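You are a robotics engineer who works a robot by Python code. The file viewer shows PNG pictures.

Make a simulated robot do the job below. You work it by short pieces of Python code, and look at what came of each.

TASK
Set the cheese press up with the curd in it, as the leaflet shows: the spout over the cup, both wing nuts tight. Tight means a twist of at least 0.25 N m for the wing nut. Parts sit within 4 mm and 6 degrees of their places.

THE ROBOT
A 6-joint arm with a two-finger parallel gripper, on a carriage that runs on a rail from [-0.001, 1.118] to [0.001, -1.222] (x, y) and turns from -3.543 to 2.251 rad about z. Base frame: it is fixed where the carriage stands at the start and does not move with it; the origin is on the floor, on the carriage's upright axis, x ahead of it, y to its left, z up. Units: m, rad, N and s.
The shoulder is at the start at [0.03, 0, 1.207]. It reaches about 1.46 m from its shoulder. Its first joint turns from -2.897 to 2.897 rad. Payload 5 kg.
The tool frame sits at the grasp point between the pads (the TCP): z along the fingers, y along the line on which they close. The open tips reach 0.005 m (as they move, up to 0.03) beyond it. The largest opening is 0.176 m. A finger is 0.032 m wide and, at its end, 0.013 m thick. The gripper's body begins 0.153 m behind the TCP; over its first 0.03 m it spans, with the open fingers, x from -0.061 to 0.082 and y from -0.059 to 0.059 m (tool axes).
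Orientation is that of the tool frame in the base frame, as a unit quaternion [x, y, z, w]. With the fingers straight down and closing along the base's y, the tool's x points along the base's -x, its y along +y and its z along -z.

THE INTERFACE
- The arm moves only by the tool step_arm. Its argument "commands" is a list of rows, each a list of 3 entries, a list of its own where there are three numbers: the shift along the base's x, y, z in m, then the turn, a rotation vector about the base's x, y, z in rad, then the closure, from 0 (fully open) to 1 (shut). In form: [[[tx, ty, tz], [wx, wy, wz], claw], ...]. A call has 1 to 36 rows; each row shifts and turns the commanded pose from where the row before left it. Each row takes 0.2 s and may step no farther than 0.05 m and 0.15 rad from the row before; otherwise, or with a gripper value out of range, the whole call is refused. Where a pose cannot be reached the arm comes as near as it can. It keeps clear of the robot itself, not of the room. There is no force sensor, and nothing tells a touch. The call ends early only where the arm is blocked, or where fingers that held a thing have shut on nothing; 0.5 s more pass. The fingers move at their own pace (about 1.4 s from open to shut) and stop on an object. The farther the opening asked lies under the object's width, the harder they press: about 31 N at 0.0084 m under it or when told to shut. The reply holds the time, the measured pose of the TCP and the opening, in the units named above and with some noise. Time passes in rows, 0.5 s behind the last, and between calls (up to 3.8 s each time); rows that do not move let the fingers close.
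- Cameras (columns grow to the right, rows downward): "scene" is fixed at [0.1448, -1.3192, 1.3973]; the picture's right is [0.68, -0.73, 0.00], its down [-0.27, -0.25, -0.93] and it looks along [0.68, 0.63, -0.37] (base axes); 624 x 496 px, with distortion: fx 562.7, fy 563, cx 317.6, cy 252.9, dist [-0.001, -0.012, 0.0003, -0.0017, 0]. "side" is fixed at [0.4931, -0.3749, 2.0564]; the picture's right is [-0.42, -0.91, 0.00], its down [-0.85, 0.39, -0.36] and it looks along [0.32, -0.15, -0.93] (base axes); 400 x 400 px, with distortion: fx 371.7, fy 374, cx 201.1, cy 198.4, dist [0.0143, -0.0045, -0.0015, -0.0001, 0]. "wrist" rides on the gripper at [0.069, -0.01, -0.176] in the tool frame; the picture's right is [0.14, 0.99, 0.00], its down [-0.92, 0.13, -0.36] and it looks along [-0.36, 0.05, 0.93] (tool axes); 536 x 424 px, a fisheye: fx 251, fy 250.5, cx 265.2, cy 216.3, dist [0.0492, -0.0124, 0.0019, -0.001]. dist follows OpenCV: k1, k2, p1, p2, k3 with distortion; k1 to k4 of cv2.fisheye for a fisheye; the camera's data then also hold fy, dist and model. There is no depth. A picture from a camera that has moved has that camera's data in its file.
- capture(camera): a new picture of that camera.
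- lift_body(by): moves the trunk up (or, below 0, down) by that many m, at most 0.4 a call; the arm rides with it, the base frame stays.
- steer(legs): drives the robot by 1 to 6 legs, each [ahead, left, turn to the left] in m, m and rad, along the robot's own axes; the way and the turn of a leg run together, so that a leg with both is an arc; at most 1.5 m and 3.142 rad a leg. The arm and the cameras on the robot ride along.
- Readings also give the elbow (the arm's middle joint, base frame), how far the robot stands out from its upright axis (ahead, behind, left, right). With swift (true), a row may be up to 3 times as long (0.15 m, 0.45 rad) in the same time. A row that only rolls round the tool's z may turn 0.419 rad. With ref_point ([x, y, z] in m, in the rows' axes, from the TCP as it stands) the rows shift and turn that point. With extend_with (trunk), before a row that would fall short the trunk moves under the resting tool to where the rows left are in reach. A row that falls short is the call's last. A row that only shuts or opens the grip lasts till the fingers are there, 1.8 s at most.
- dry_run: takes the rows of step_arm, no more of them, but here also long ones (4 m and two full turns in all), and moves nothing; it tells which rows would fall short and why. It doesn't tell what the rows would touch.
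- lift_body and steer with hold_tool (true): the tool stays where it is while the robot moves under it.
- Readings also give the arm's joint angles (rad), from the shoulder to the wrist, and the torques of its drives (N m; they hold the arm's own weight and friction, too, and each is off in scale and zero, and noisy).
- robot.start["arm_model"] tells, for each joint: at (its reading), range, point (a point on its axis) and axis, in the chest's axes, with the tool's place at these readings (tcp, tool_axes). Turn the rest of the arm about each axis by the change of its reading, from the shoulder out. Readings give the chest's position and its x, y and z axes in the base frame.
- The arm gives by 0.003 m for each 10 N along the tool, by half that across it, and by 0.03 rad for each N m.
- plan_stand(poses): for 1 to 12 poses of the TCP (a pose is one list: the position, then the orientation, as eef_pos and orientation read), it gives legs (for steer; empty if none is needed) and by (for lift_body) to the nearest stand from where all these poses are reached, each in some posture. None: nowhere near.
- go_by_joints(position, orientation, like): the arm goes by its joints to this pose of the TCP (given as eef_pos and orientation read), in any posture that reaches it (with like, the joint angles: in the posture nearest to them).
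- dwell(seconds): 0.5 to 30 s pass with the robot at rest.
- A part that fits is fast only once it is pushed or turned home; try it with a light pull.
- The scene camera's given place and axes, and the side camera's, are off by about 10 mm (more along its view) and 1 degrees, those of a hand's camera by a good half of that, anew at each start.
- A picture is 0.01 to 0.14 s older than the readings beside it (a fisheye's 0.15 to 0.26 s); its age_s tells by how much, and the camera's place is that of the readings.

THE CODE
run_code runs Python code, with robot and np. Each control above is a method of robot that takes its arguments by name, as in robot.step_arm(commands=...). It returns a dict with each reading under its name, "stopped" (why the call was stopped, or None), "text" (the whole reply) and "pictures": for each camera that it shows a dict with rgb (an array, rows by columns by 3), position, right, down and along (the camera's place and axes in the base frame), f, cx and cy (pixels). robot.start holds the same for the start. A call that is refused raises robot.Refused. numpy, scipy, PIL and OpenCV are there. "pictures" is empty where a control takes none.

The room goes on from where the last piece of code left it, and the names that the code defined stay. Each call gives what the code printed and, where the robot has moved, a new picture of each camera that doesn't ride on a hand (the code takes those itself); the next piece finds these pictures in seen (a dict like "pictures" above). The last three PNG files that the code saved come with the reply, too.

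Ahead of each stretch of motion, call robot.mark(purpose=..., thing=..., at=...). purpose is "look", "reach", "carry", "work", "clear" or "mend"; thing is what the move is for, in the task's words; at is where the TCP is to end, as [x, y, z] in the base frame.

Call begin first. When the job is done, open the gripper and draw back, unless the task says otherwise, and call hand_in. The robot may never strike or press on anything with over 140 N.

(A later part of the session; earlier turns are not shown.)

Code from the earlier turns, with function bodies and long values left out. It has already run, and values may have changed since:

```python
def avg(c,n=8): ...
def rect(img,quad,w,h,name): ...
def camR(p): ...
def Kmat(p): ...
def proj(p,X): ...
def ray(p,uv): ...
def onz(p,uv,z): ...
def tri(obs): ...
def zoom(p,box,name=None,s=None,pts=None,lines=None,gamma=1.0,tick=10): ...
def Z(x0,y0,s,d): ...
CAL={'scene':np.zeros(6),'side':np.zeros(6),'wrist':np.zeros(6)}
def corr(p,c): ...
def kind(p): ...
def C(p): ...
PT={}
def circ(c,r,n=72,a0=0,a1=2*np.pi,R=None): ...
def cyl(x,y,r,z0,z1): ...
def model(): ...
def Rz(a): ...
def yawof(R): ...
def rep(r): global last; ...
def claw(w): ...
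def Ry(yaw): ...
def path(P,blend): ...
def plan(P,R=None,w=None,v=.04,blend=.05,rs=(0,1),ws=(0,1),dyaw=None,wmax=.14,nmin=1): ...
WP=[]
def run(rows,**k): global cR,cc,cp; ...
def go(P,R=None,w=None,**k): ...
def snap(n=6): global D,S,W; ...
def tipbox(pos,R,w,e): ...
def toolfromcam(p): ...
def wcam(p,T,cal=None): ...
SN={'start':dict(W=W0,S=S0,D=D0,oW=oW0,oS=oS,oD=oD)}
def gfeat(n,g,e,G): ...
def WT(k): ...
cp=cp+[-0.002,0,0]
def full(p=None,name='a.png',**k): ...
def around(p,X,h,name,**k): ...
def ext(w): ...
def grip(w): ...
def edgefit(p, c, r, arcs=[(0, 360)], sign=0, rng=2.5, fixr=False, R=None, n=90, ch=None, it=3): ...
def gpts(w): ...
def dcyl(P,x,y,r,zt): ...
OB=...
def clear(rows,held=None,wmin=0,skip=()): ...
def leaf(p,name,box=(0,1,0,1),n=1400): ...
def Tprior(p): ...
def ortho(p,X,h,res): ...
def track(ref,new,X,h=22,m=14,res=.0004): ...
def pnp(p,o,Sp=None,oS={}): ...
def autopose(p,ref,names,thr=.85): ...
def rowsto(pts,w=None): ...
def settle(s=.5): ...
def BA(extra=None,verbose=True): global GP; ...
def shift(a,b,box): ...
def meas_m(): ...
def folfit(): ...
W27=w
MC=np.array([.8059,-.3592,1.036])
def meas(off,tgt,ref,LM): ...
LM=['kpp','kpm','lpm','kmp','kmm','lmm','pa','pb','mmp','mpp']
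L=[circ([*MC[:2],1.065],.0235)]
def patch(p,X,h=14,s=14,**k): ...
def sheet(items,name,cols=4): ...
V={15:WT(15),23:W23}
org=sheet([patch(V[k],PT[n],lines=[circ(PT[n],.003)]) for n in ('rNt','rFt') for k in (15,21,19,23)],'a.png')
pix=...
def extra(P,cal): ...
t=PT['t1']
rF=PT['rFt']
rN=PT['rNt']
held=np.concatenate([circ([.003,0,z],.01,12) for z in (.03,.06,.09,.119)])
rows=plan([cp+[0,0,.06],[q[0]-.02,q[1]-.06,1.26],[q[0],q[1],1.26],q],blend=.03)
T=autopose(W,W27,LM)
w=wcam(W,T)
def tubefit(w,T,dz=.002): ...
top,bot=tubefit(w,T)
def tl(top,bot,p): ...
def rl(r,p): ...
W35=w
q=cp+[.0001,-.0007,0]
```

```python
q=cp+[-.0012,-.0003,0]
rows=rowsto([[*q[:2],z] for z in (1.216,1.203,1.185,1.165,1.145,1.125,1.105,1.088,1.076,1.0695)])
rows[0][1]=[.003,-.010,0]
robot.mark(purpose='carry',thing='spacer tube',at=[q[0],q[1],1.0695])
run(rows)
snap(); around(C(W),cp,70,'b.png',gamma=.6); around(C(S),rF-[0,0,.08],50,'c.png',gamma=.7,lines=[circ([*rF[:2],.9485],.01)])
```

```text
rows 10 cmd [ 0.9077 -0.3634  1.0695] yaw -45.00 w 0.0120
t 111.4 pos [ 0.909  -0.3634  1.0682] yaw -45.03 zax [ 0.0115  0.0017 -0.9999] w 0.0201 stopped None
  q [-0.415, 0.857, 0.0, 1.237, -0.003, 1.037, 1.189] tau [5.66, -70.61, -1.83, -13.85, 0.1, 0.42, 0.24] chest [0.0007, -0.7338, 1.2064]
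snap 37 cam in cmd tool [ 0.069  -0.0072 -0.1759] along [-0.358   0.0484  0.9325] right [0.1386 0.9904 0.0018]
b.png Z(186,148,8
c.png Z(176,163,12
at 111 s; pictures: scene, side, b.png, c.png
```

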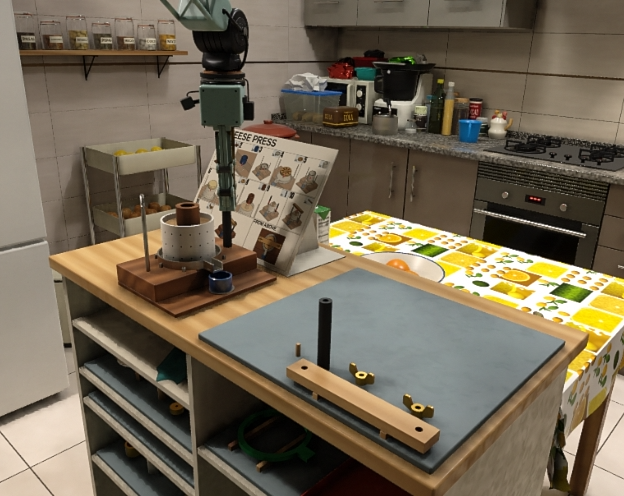

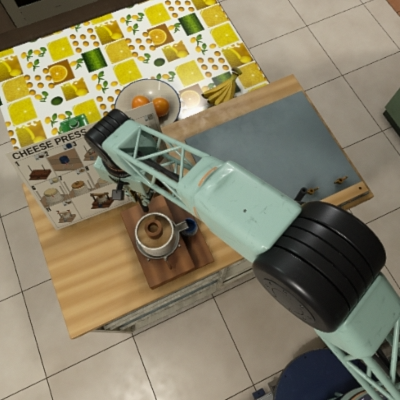

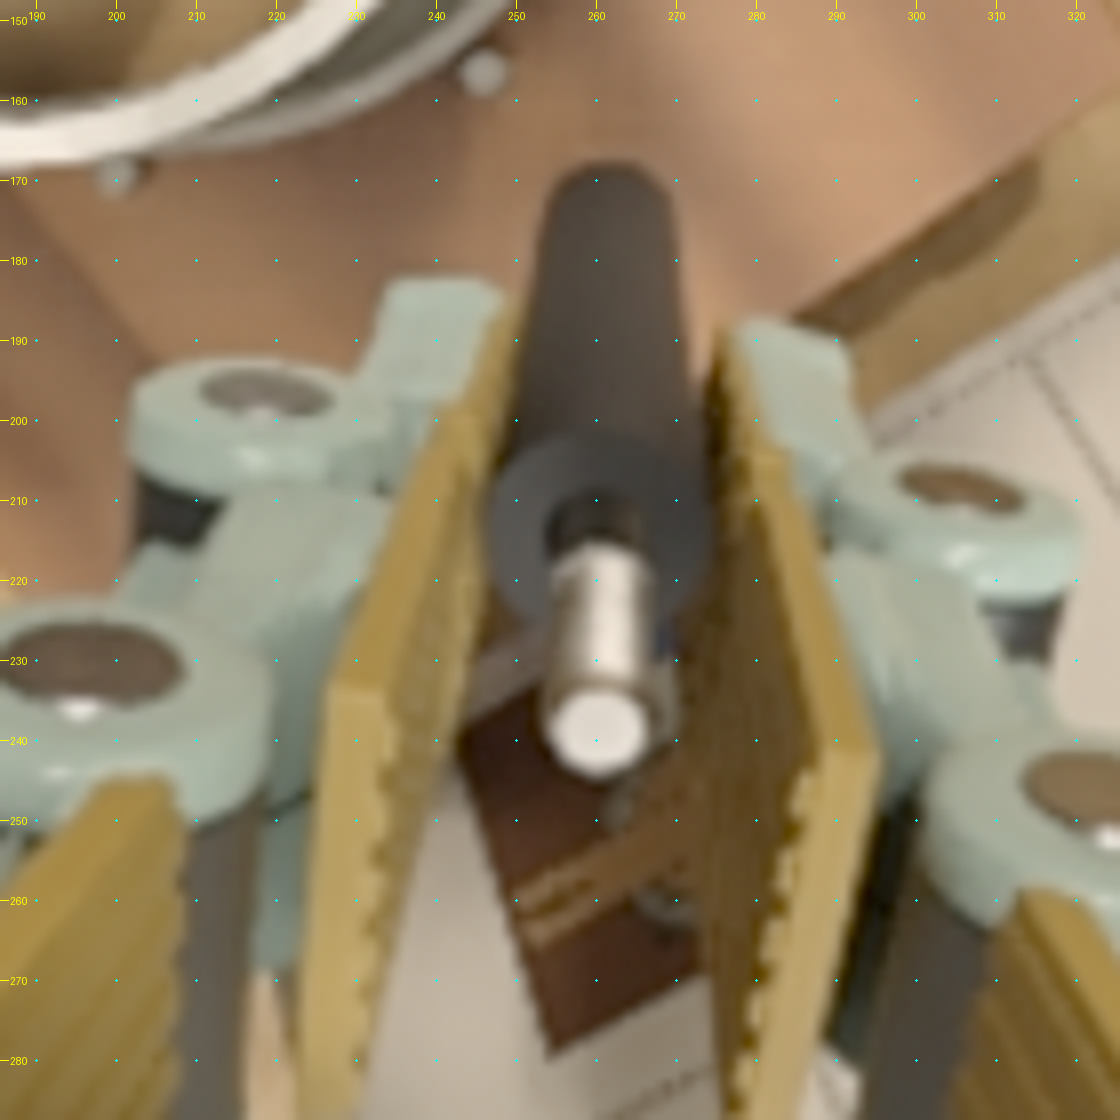

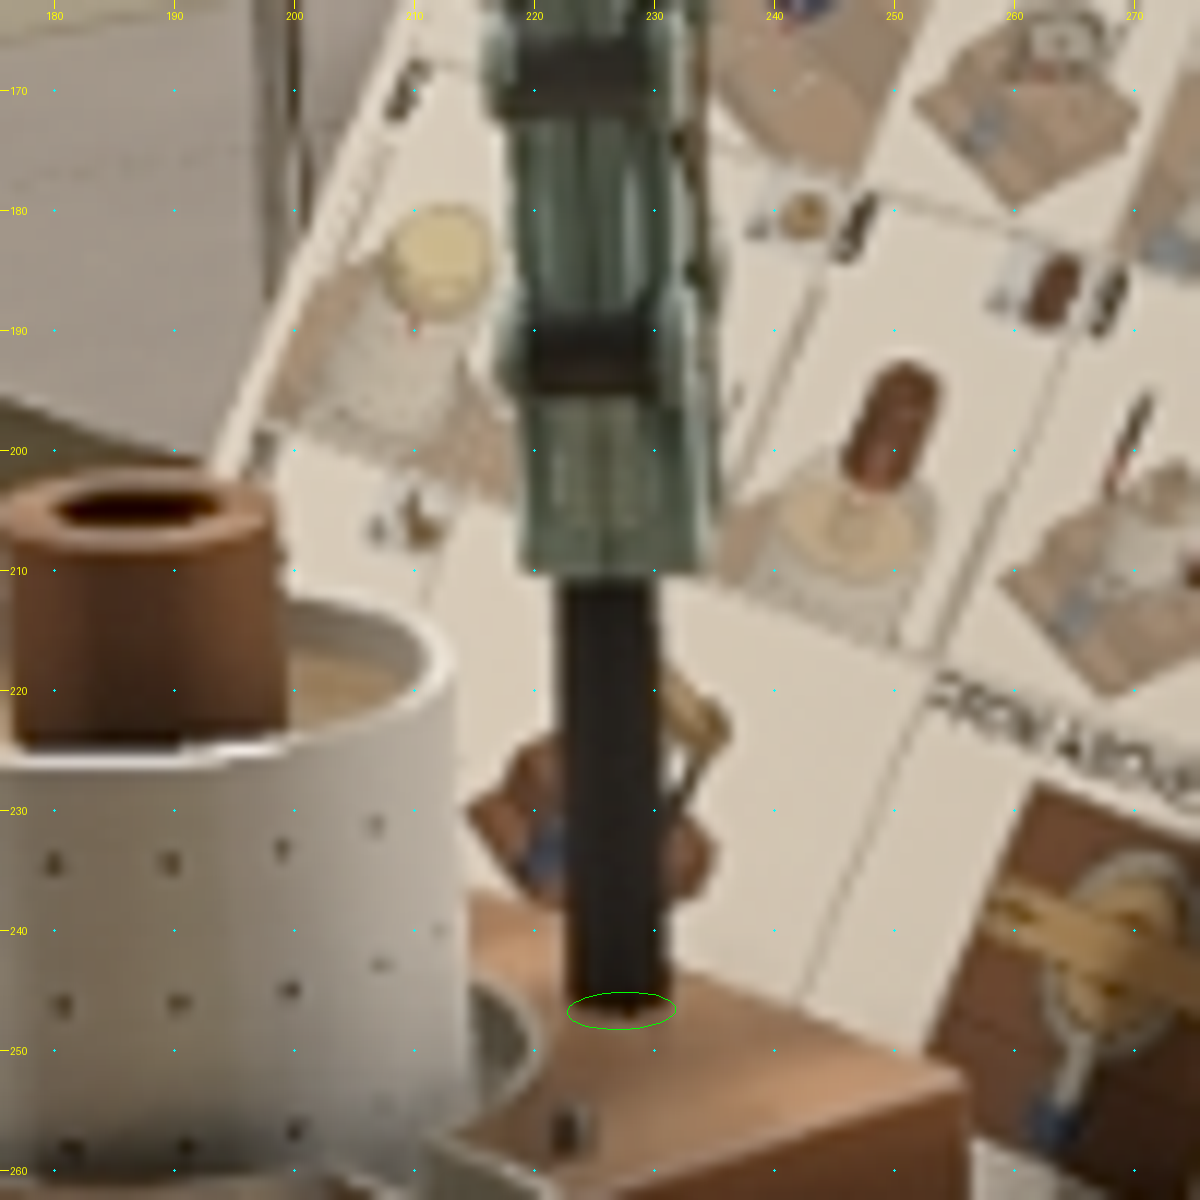

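```python
robot.mark(purpose='carry',thing='spacer tube',at=(cp-[0,0,.0015]).tolist())
run(rowsto([cp-[0,0,.0015]])+grip(.036))
t=PT['t2']
rows=plan([cp+[0,0,.10],[t[0]-.001,t[1],1.11],[t[0]-.001,t[1],1.031]],Ry(-45),rs=(.25,.7),blend=.025)
assert clear(rows)>.004
robot.mark(purpose='reach',thing='spacer tube',at=[t[0],t[1],1.031])
run(rows+grip(.012)); snap()
assert .017<last['grip_width']<.023
OB.pop('t2')
q=np.array([rN[0]+.0008,rN[1]-.0018,1.2335])
rows=plan([cp+[0,0,.07],[q[0],q[1]-.06,1.26],[q[0],q[1],1.26],q],blend=.03)
assert clear(rows,held,.02)>.004
robot.mark(purpose='carry',thing='spacer tube',at=[q[0],q[1],1.068])
run(rows); settle(); snap(12)
T=autopose(W,W35,LM+['h1','h2','pd']); w=wcam(W,T)
def tubefit(w,T,dz=.002):
    top,r,e=edgefit(w,T[0]+T[1]@[.002,0,dz],.0046,sign=1,rng=4); bot,r2,e2=edgefit(w,top-[0,0,.117],.0095,arcs=[(55,215)],sign=1,fixr=True); print('top',top,r,e,'bot',bot,r2,e2)
    return top,bot
top,bot=tubefit(w,T)
full(w,pts=[PT[n] for n in LM+['rNt','rFt']]); around(w,rN,40,'b.png',gamma=.6,lines=tl(top,bot,w)+rl(rN,w)); around(C(S),rN,40,'c.png',gamma=.7,lines=tl(top,bot,C(S))+rl(rN,C(S)))
```

```text
rows 2 cmd [ 0.9077 -0.3634  1.068 ] yaw -45.00 w 0.0360
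t 112.0 pos [ 0.9076 -0.3634  1.0682] yaw -45.03 zax [ 0.0115  0.0017 -0.9999] w 0.0359 stopped None
  q [-0.415, 0.855, 0.0, 1.243, -0.005, 1.031, 1.19] tau [2.82, -70.4, -3.8, -13.66, 0.8, -0.38, -0.06] chest [0.0005, -0.7339, 1.2064]
clearance {'rF': (12, 2), 't2': (7, 16), 'mould': (17, 0), 'knob': (40, 0)} rows 18
rows 19 cmd [ 0.7347 -0.8063  1.031 ] yaw -45.00 w 0.0120
t 117.1 pos [ 0.7369 -0.8081  1.0294] yaw -44.92 zax [-0.0045 -0.0003 -1.    ] w 0.0199 stopped None
  q [0.089, 0.595, 0.0, 1.925, 0.0, 0.627, 0.681] tau [4.61, -52.28, -2.19, -9.92, 0.13, -0.55, 0.08] chest [0.0005, -0.7338, 1.2064]
snap 38 cam in cmd tool [ 0.0666 -0.0083 -0.1768] along [-0.3568  0.0494  0.9329] right [0.1409 0.99   0.0015]
clearance {'rN': (10, 15), 'n12': (50, 0), 'n13': (44, 0), 'n14': (34, 0)} rows 16
rows 16 cmd [ 0.7078 -0.361   1.2335] yaw -45.00 w 0.0120
t 120.8 pos [ 0.7076 -0.3593  1.2326] yaw -44.77 zax [-0.0018  0.0008 -1.    ] w 0.0199 stopped None
  q [-0.518, 0.487, 0.0, 1.606, 0.002, 1.052, 1.286] tau [2.49, -49.94, -1.15, -14.55, 0.54, -0.88, 0.14] chest [0.0004, -0.734, 1.2065]
t 121.3 pos [ 0.7078 -0.3595  1.2323] yaw -45.03 zax [-0.0026 -0.0011 -1.    ] w 0.0199 stopped None
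  q [-0.518, 0.487, 0.0, 1.606, 0.002, 1.052, 1.286] tau [3.92, -52.07, -2.79, -17.3, 0.07, -0.88, 0.39] chest [0.0005, -0.7338, 1.2064]
snap 39 cam in cmd tool [ 0.0704 -0.0098 -0.1753] along [-0.3557  0.0479  0.9334] right [0.1389 0.9904 0.0021]
pnp T [ 0.7074 -0.3599  1.2325] yaw -44.98 zax [-0.0028 -0.0003 -1.    ] -prior [ 0.5 -0.1  0.1  0.2 -0.3  0.2] -cmd [-0.4  1.1 -1. ] {'kmp': [0.2, 0.5], 'lmm': [-0.3, 0.1], 'mmp': [-0.2, -0.1], 'mpp': [0.6, -0.1], 'h1': [0.0, -0.1], 'h2': [0.0, -0.0]}
top [ 0.7061 -0.3585  1.2305] 0.004421819746879658 0.06658857941506487 bot [ 0.7053 -0.3583  1.1135] 0.009500000473564306 0.06967708714874543
b.png Z(222,137,15
c.png Z(101,154,15
at 121 s; pictures: scene, side, a.png, b.png, c.png
```

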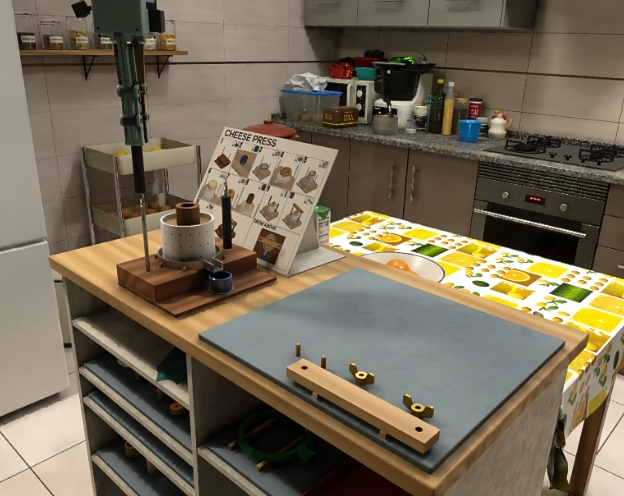

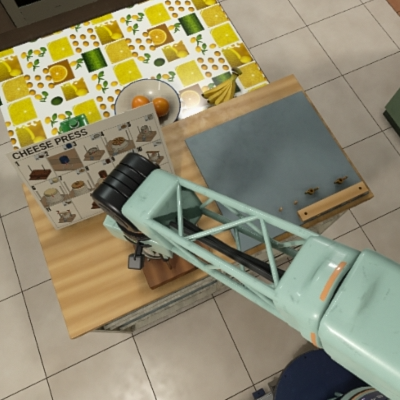

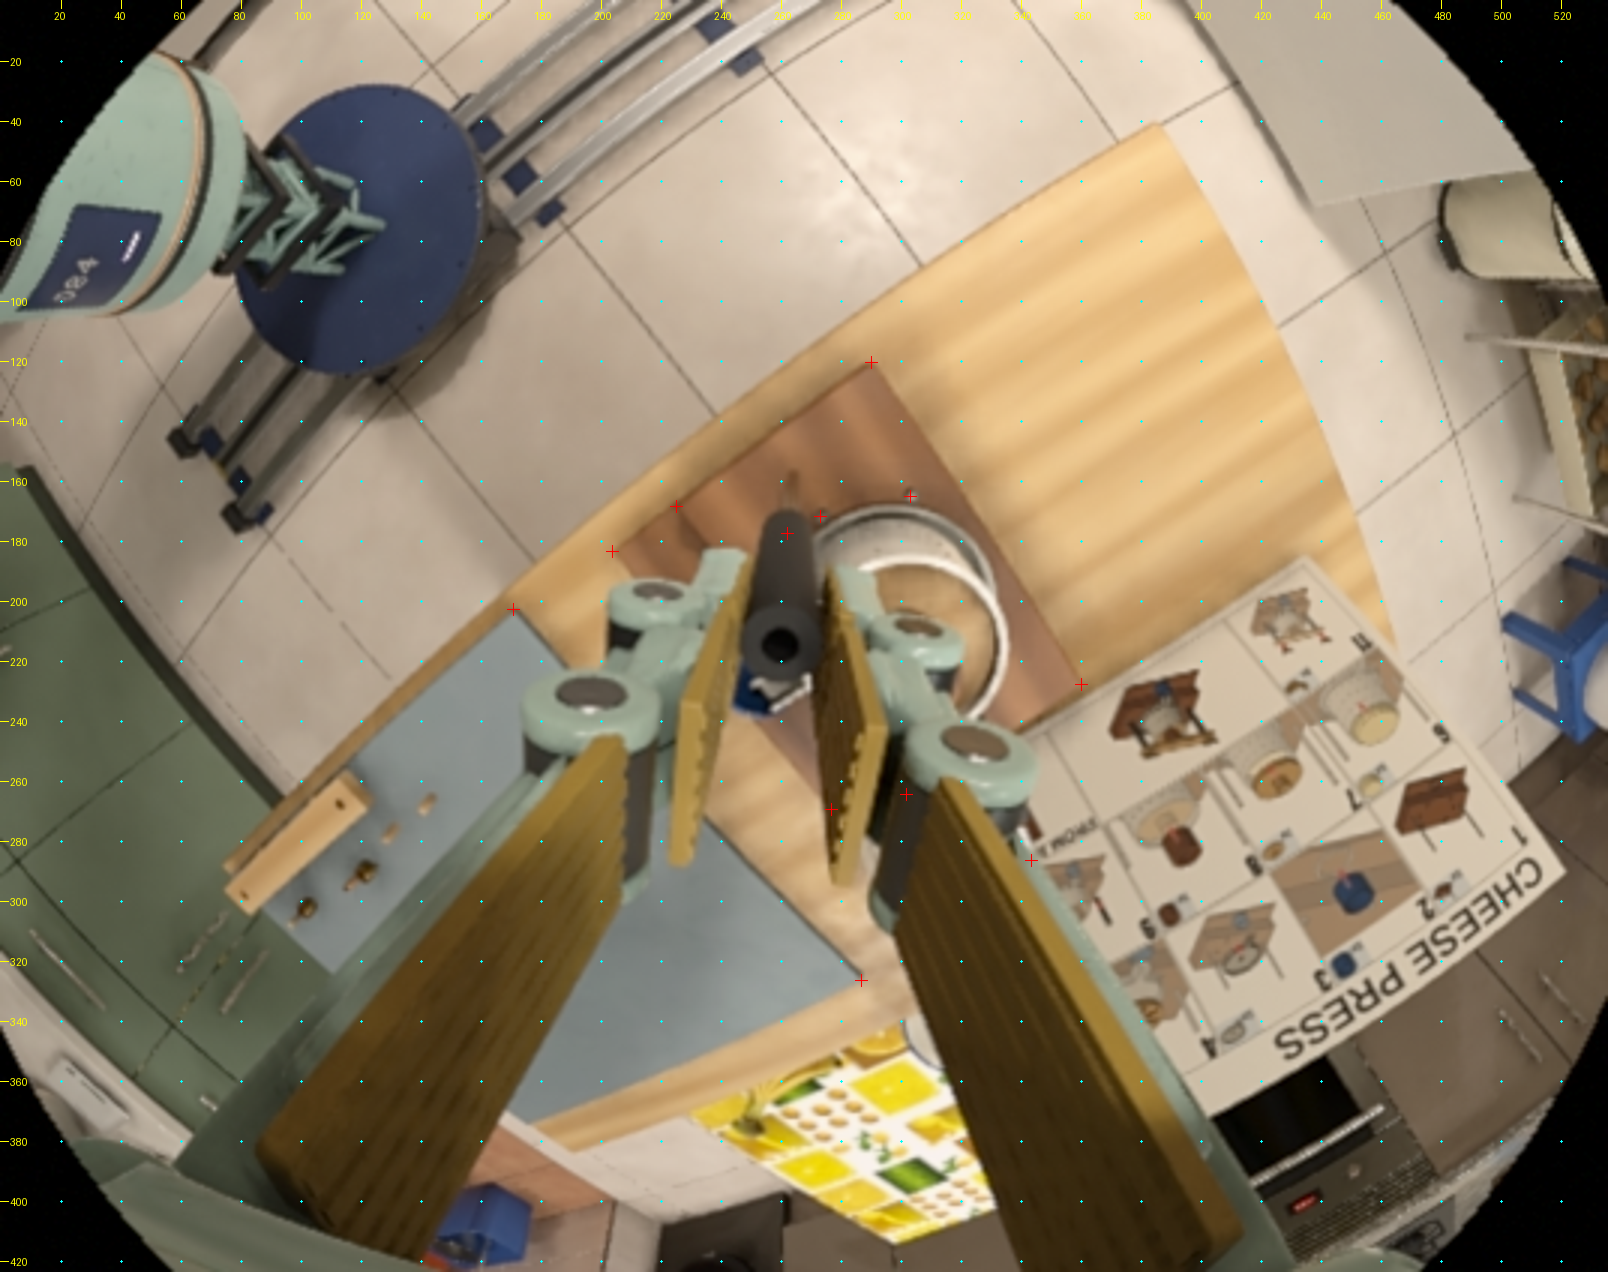

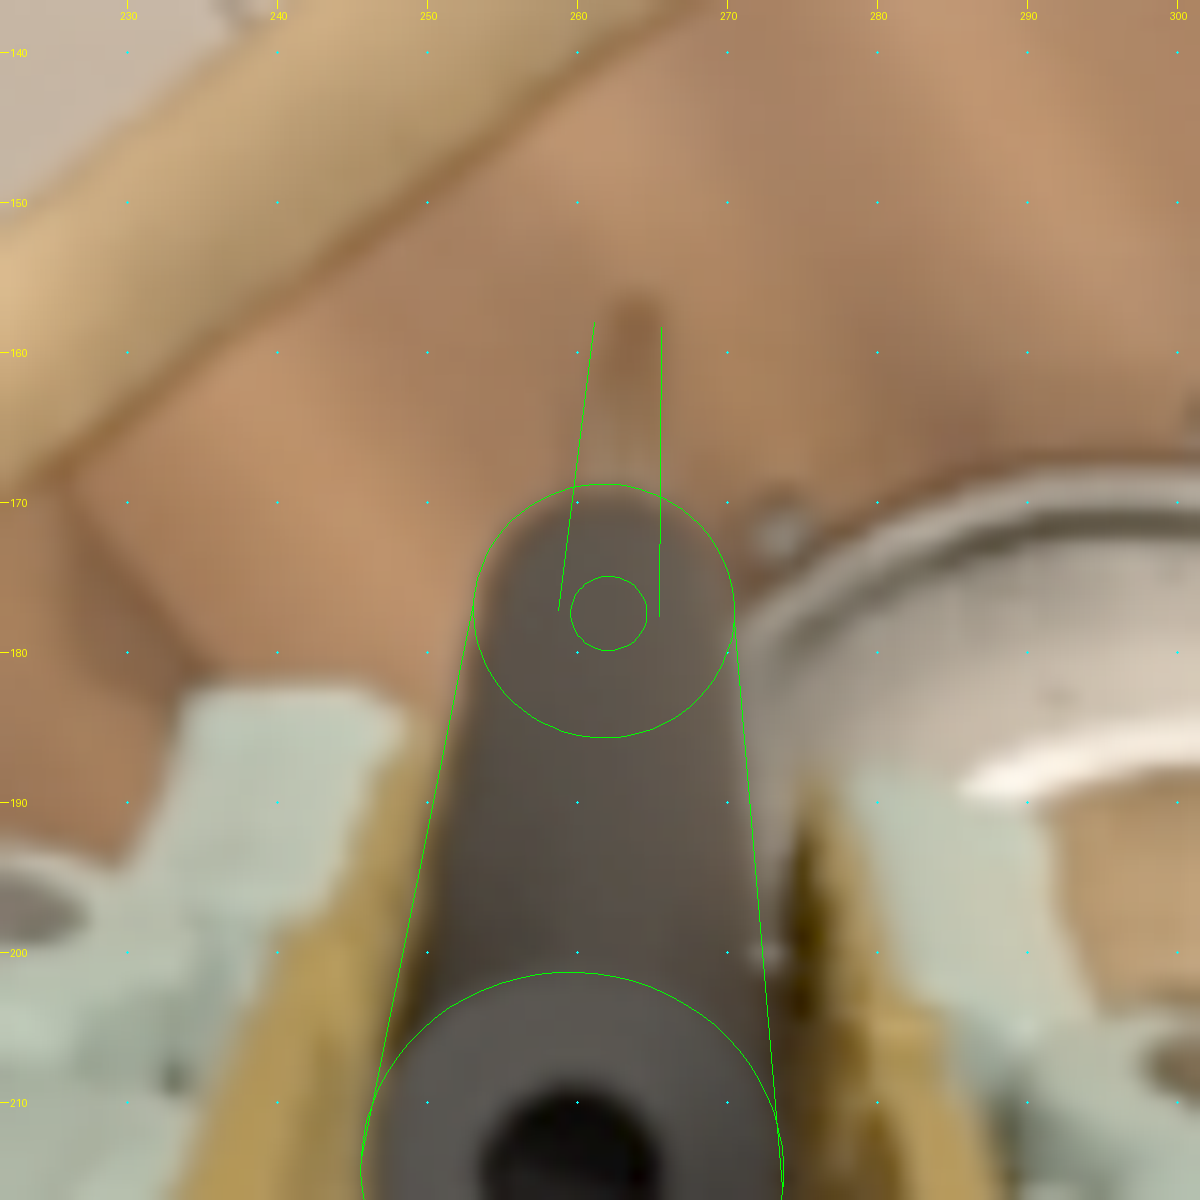

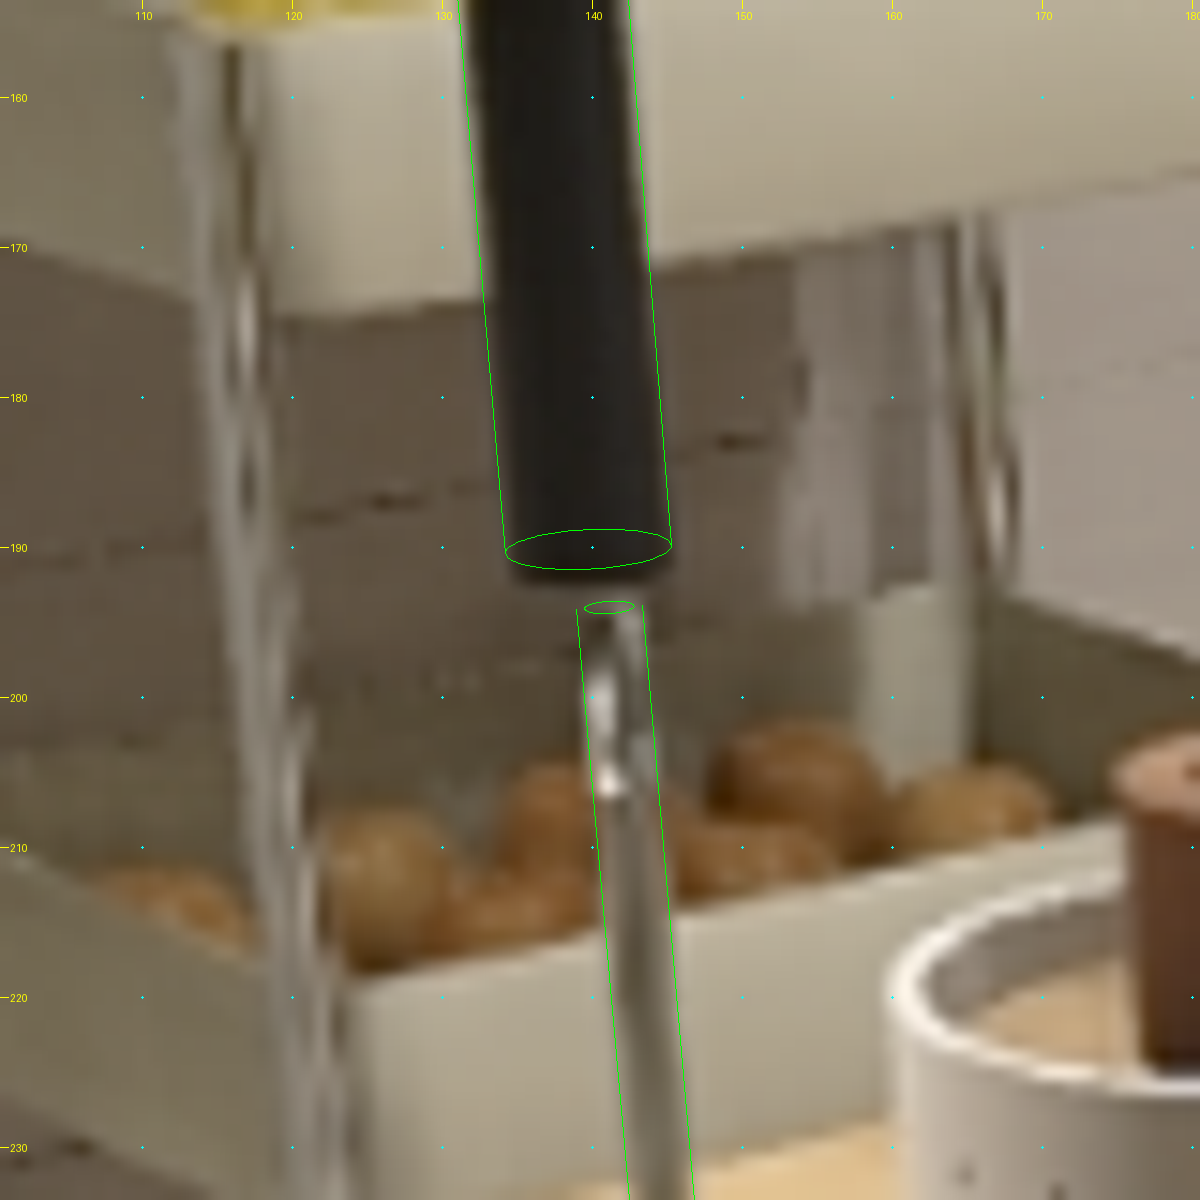

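```python
W39=w; offt=T[1].T@(np.array([rN[0]-.002,rN[1]+.00085,1.1115])-T[0])
robot.mark(purpose='carry',thing='spacer tube',at=[rN[0],rN[1],1.069])
run(rowsto([cp+[.002,-.0008,-.003]]))
d,T,w=meas(offt,rN,W39,LM+['h1','h2'])
if np.linalg.norm(d[:2])<.0015:
    q=cp+[d[0]*.8,d[1]*.8,0]
    run(rowsto([q-[0,0,.001],q-[0,0,.005],q-[0,0,.010]]))
    snap()
around(C(W),rN,50,'b.png',gamma=.6); around(C(S),rN,40,'c.png',gamma=.7,lines=rl(rN,C(S)))
```

```text
rows 1 cmd [ 0.7098 -0.3618  1.2305] yaw -45.00 w 0.0120
t 121.7 pos [ 0.7088 -0.3614  1.2278] yaw -44.67 zax [-0.0071 -0.0014 -1.    ] w 0.0199 stopped None
  q [-0.515, 0.492, 0.0, 1.604, 0.003, 1.051, 1.283] tau [4.06, -54.44, -3.74, -15.78, 0.74, -0.77, 0.23] chest [0.0007, -0.7338, 1.2064]
t 122.2 pos [ 0.7086 -0.3614  1.2279] yaw -44.92 zax [-0.0034 -0.0029 -1.    ] w 0.0199 stopped None
  q [-0.517, 0.49, 0.0, 1.606, 0.002, 1.049, 1.285] tau [4.29, -52.02, -4.29, -15.2, -0.12, -0.62, 0.36] chest [0.0005, -0.7338, 1.2064]
snap 40 cam in cmd tool [ 0.0702 -0.0094 -0.1751] along [-0.3558  0.0481  0.9334] right [0.1399 0.9902 0.0023]
pnp T [ 0.7093 -0.3607  1.2289] yaw -44.98 zax [-0.0021 -0.0009 -1.    ] -prior [ 0.8  0.4  0.3  0.6 -1.4 -1.3] -cmd [-0.4  1.1 -1.6] {'kpp': [0.1, 0.0], 'kpm': [0.1, -0.1], 'lpm': [-0.1, -0.0], 'kmp': [0.1, 0.0], 'kmm': [-0.0, 0.1], 'lmm': [0.2, -0.0], 'pa': [0.1, 0.3], 'pb': [0.1, -0.1], 'mmp': [-0.2, 0.0], 'mpp': [0.0, 0.1], 'h1': [-0.1, -0.2], 'h2': [0.1, 0.0]}
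offset [-0.      0.0001 -0.002 ]
rows 3 cmd [ 0.7098 -0.3617  1.2205] yaw -45.00 w 0.0120
t 123.1 pos [ 0.7099 -0.3597  1.2179] yaw -44.92 zax [-0.0045 -0.0003 -1.    ] w 0.0199 stopped None
  q [-0.517, 0.499, 0.0, 1.614, 0.002, 1.031, 1.285] tau [3.14, -54.1, -2.7, -15.79, 0.61, -0.96, 0.31] chest [0.0005, -0.7338, 1.2064]
snap 41 cam in cmd tool [ 0.07   -0.009  -0.1741] along [-0.3569  0.0474  0.933 ] right [0.1387 0.9904 0.0028]
b.png Z(212,129,12
c.png Z(101,154,15
at 123 s; pictures: scene, side, b.png, c.png
```

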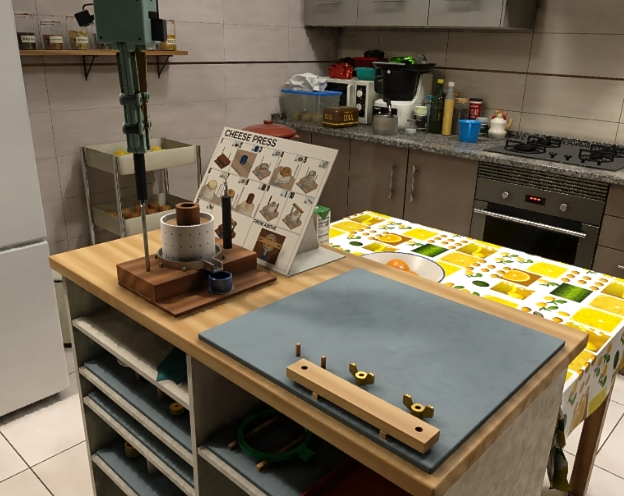

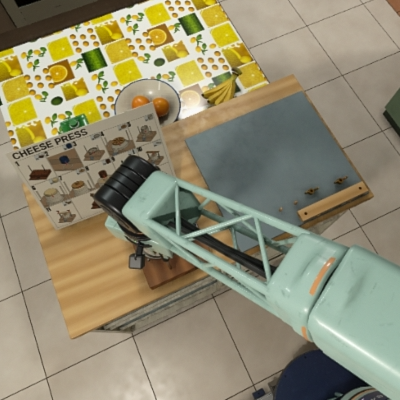

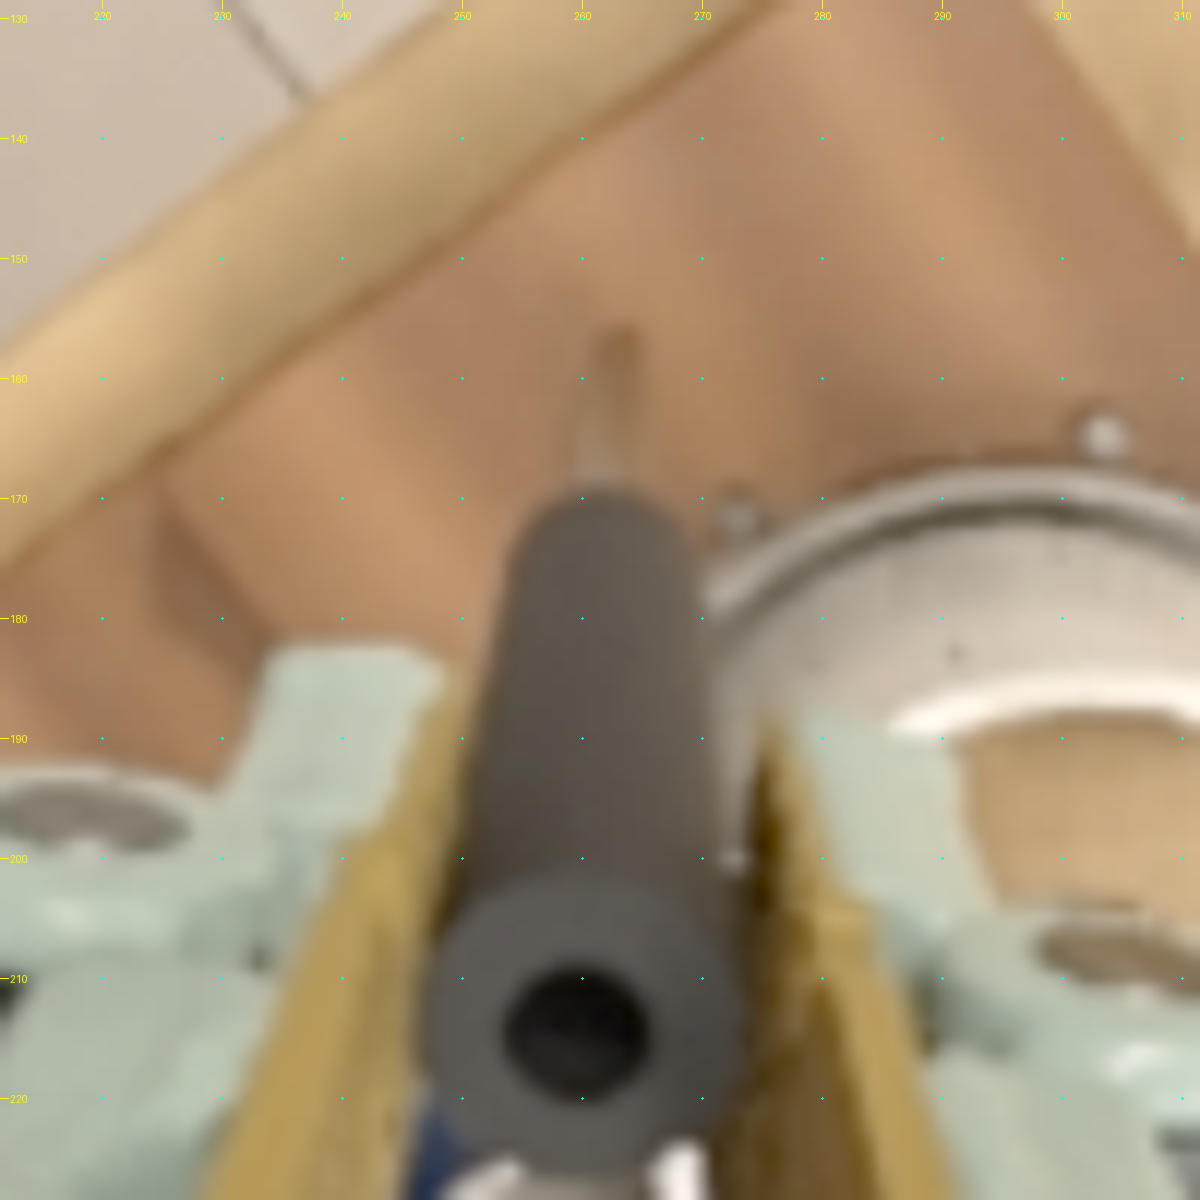

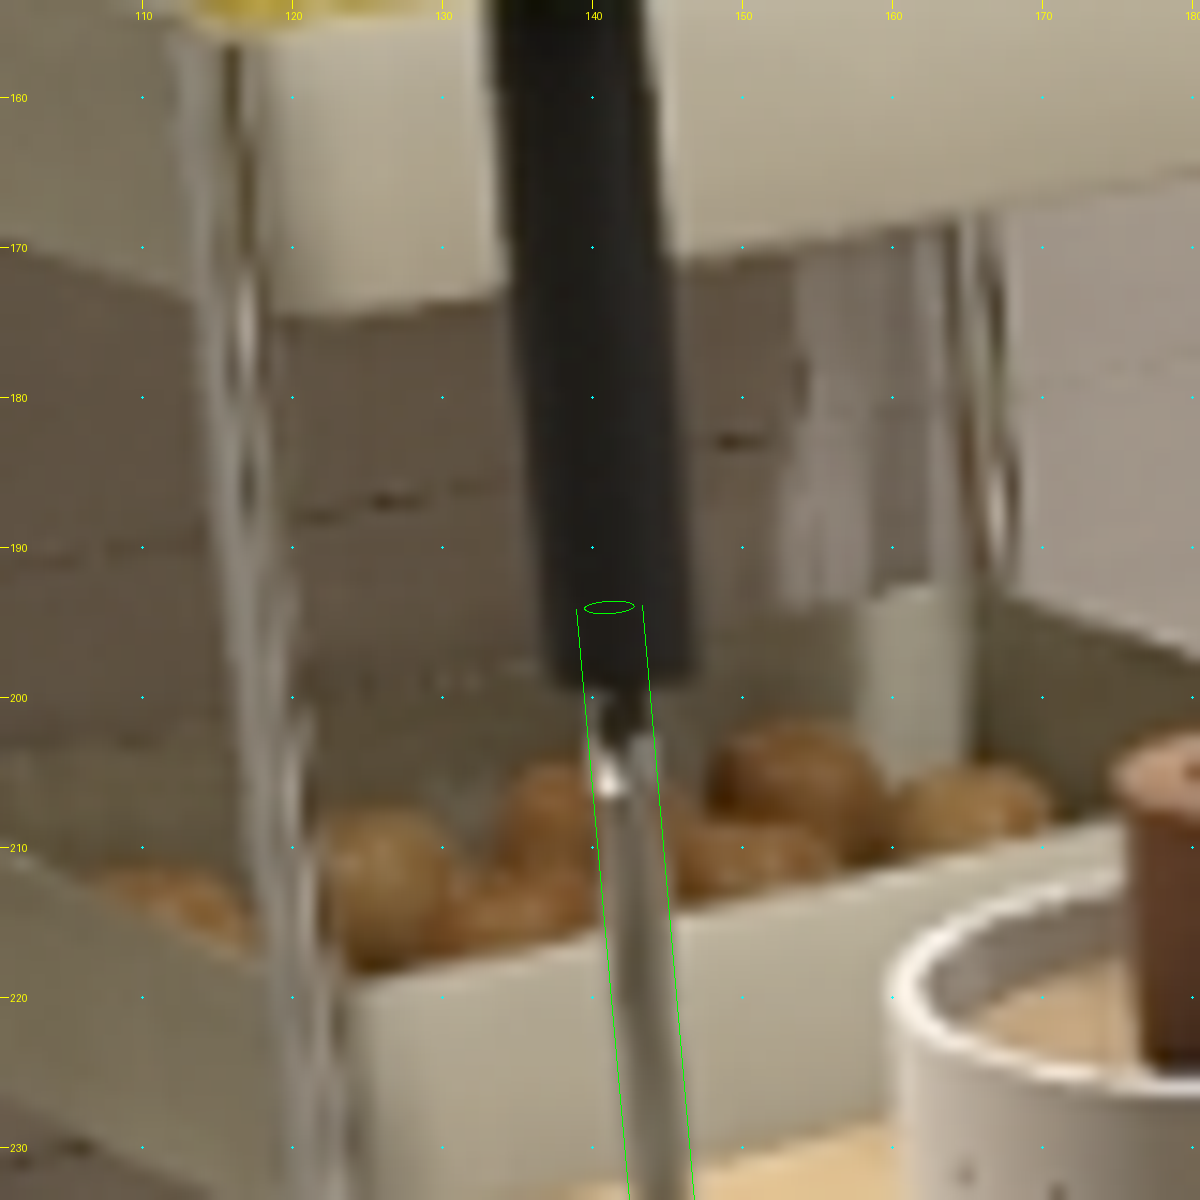

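```python
q=cp+[-.0006,0,0]
rows=rowsto([[*q[:2],z] for z in (1.214,1.201,1.184,1.165,1.145,1.125,1.105,1.088,1.076,1.0703)])
rows[0][1]=[0,-.004,0]
robot.mark(purpose='carry',thing='spacer tube',at=[q[0],q[1],1.0703])
run(rows)
assert abs(last['eef_pos'][2]-1.07)<.003
robot.mark(purpose='clear',thing='spacer tube',at=cp.tolist())
run(grip(.036))
b=(PT['h1']+PT['h2'])/2
rows=plan([cp+[0,0,.10],[b[0]-.0005,b[1],1.03],[b[0]-.0005,b[1],.975]],Ry(-90),w=.054,rs=(.2,.8),ws=(.2,.6),blend=.025)
assert clear(rows)>.004
robot.mark(purpose='reach',thing='crossbar',at=[b[0],b[1],.951])
run(rows); settle(); snap()
full(pts=[PT[n] for n in ['h1','h2','n1','n2','mpm']]); around(C(S),b,90,'b.png',gamma=.7); around(C(S),MC,60,'c.png',gamma=.7,lines=[circ([*r[:2],z],.01) for r in (rN,rF) for z in (.9485,1.066)])
```

```text
rows 10 cmd [ 0.7092 -0.3617  1.0703] yaw -45.00 w 0.0120
t 125.4 pos [ 0.7089 -0.3611  1.0693] yaw -44.77 zax [ 0.0037 -0.0015 -1.    ] w 0.0199 stopped None
  q [-0.517, 0.623, 0.0, 1.751, -0.002, 0.768, 1.286] tau [5.46, -52.23, -1.52, -13.69, -1.19, -2.22, 0.14] chest [0.0001, -0.7338, 1.2065]
rows 1 cmd [ 0.7092 -0.3617  1.0703] yaw -45.00 w 0.0360
t 126.1 pos [ 0.712  -0.362   1.0677] yaw -44.77 zax [ 0.0026  0.0011 -1.    ] w 0.036 stopped None
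  q [-0.515, 0.625, 0.0, 1.747, 0.0, 0.768, 1.283] tau [3.85, -57.93, -1.38, -13.14, 0.68, -0.3, 0.13] chest [0.0005, -0.7339, 1.2064]
clearance {'rN': (12, 2), 'n10': (18, 18), 'n11': (21, 18), 'n12': (24, 18), 'n13': (35, 18), 'n14': (43, 18), 'n22': (41, 18), 'n23': (35, 18), 'n24': (27, 18), 'mould': (12, 0), 'knob': (33, 0)} rows 19
rows 19 cmd [ 0.6875 -0.9114  0.975 ] yaw -90.00 w 0.0540
t 130.3 pos [ 0.6896 -0.9079  0.974 ] yaw -90.16 zax [-0.0014  0.0042 -1.    ] w 0.0542 stopped None
  q [0.248, 0.639, 0.0, 2.018, 0.01, 0.489, 1.306] tau [1.82, -51.78, -1.36, -7.82, 0.43, -0.62, 0.35] chest [0.0004, -0.7338, 1.2065]
t 130.8 pos [ 0.6894 -0.9079  0.9735] yaw -90.16 zax [ 0.      0.0028 -1.    ] w 0.0542 stopped None
  q [0.246, 0.639, 0.0, 2.019, 0.005, 0.483, 1.309] tau [2.06, -53.63, -3.32, -8.3, 0.18, -0.72, 0.3] chest [0.0004, -0.7338, 1.2064]
snap 42 cam in cmd tool [ 0.0713 -0.0072 -0.1752] along [-0.357   0.0489  0.9329] right [ 0.1346  0.9909 -0.0005]
b.png Z(267,306,6
c.png Z(127,159,10
at 131 s; pictures: scene, side, a.png, b.png, c.png
```

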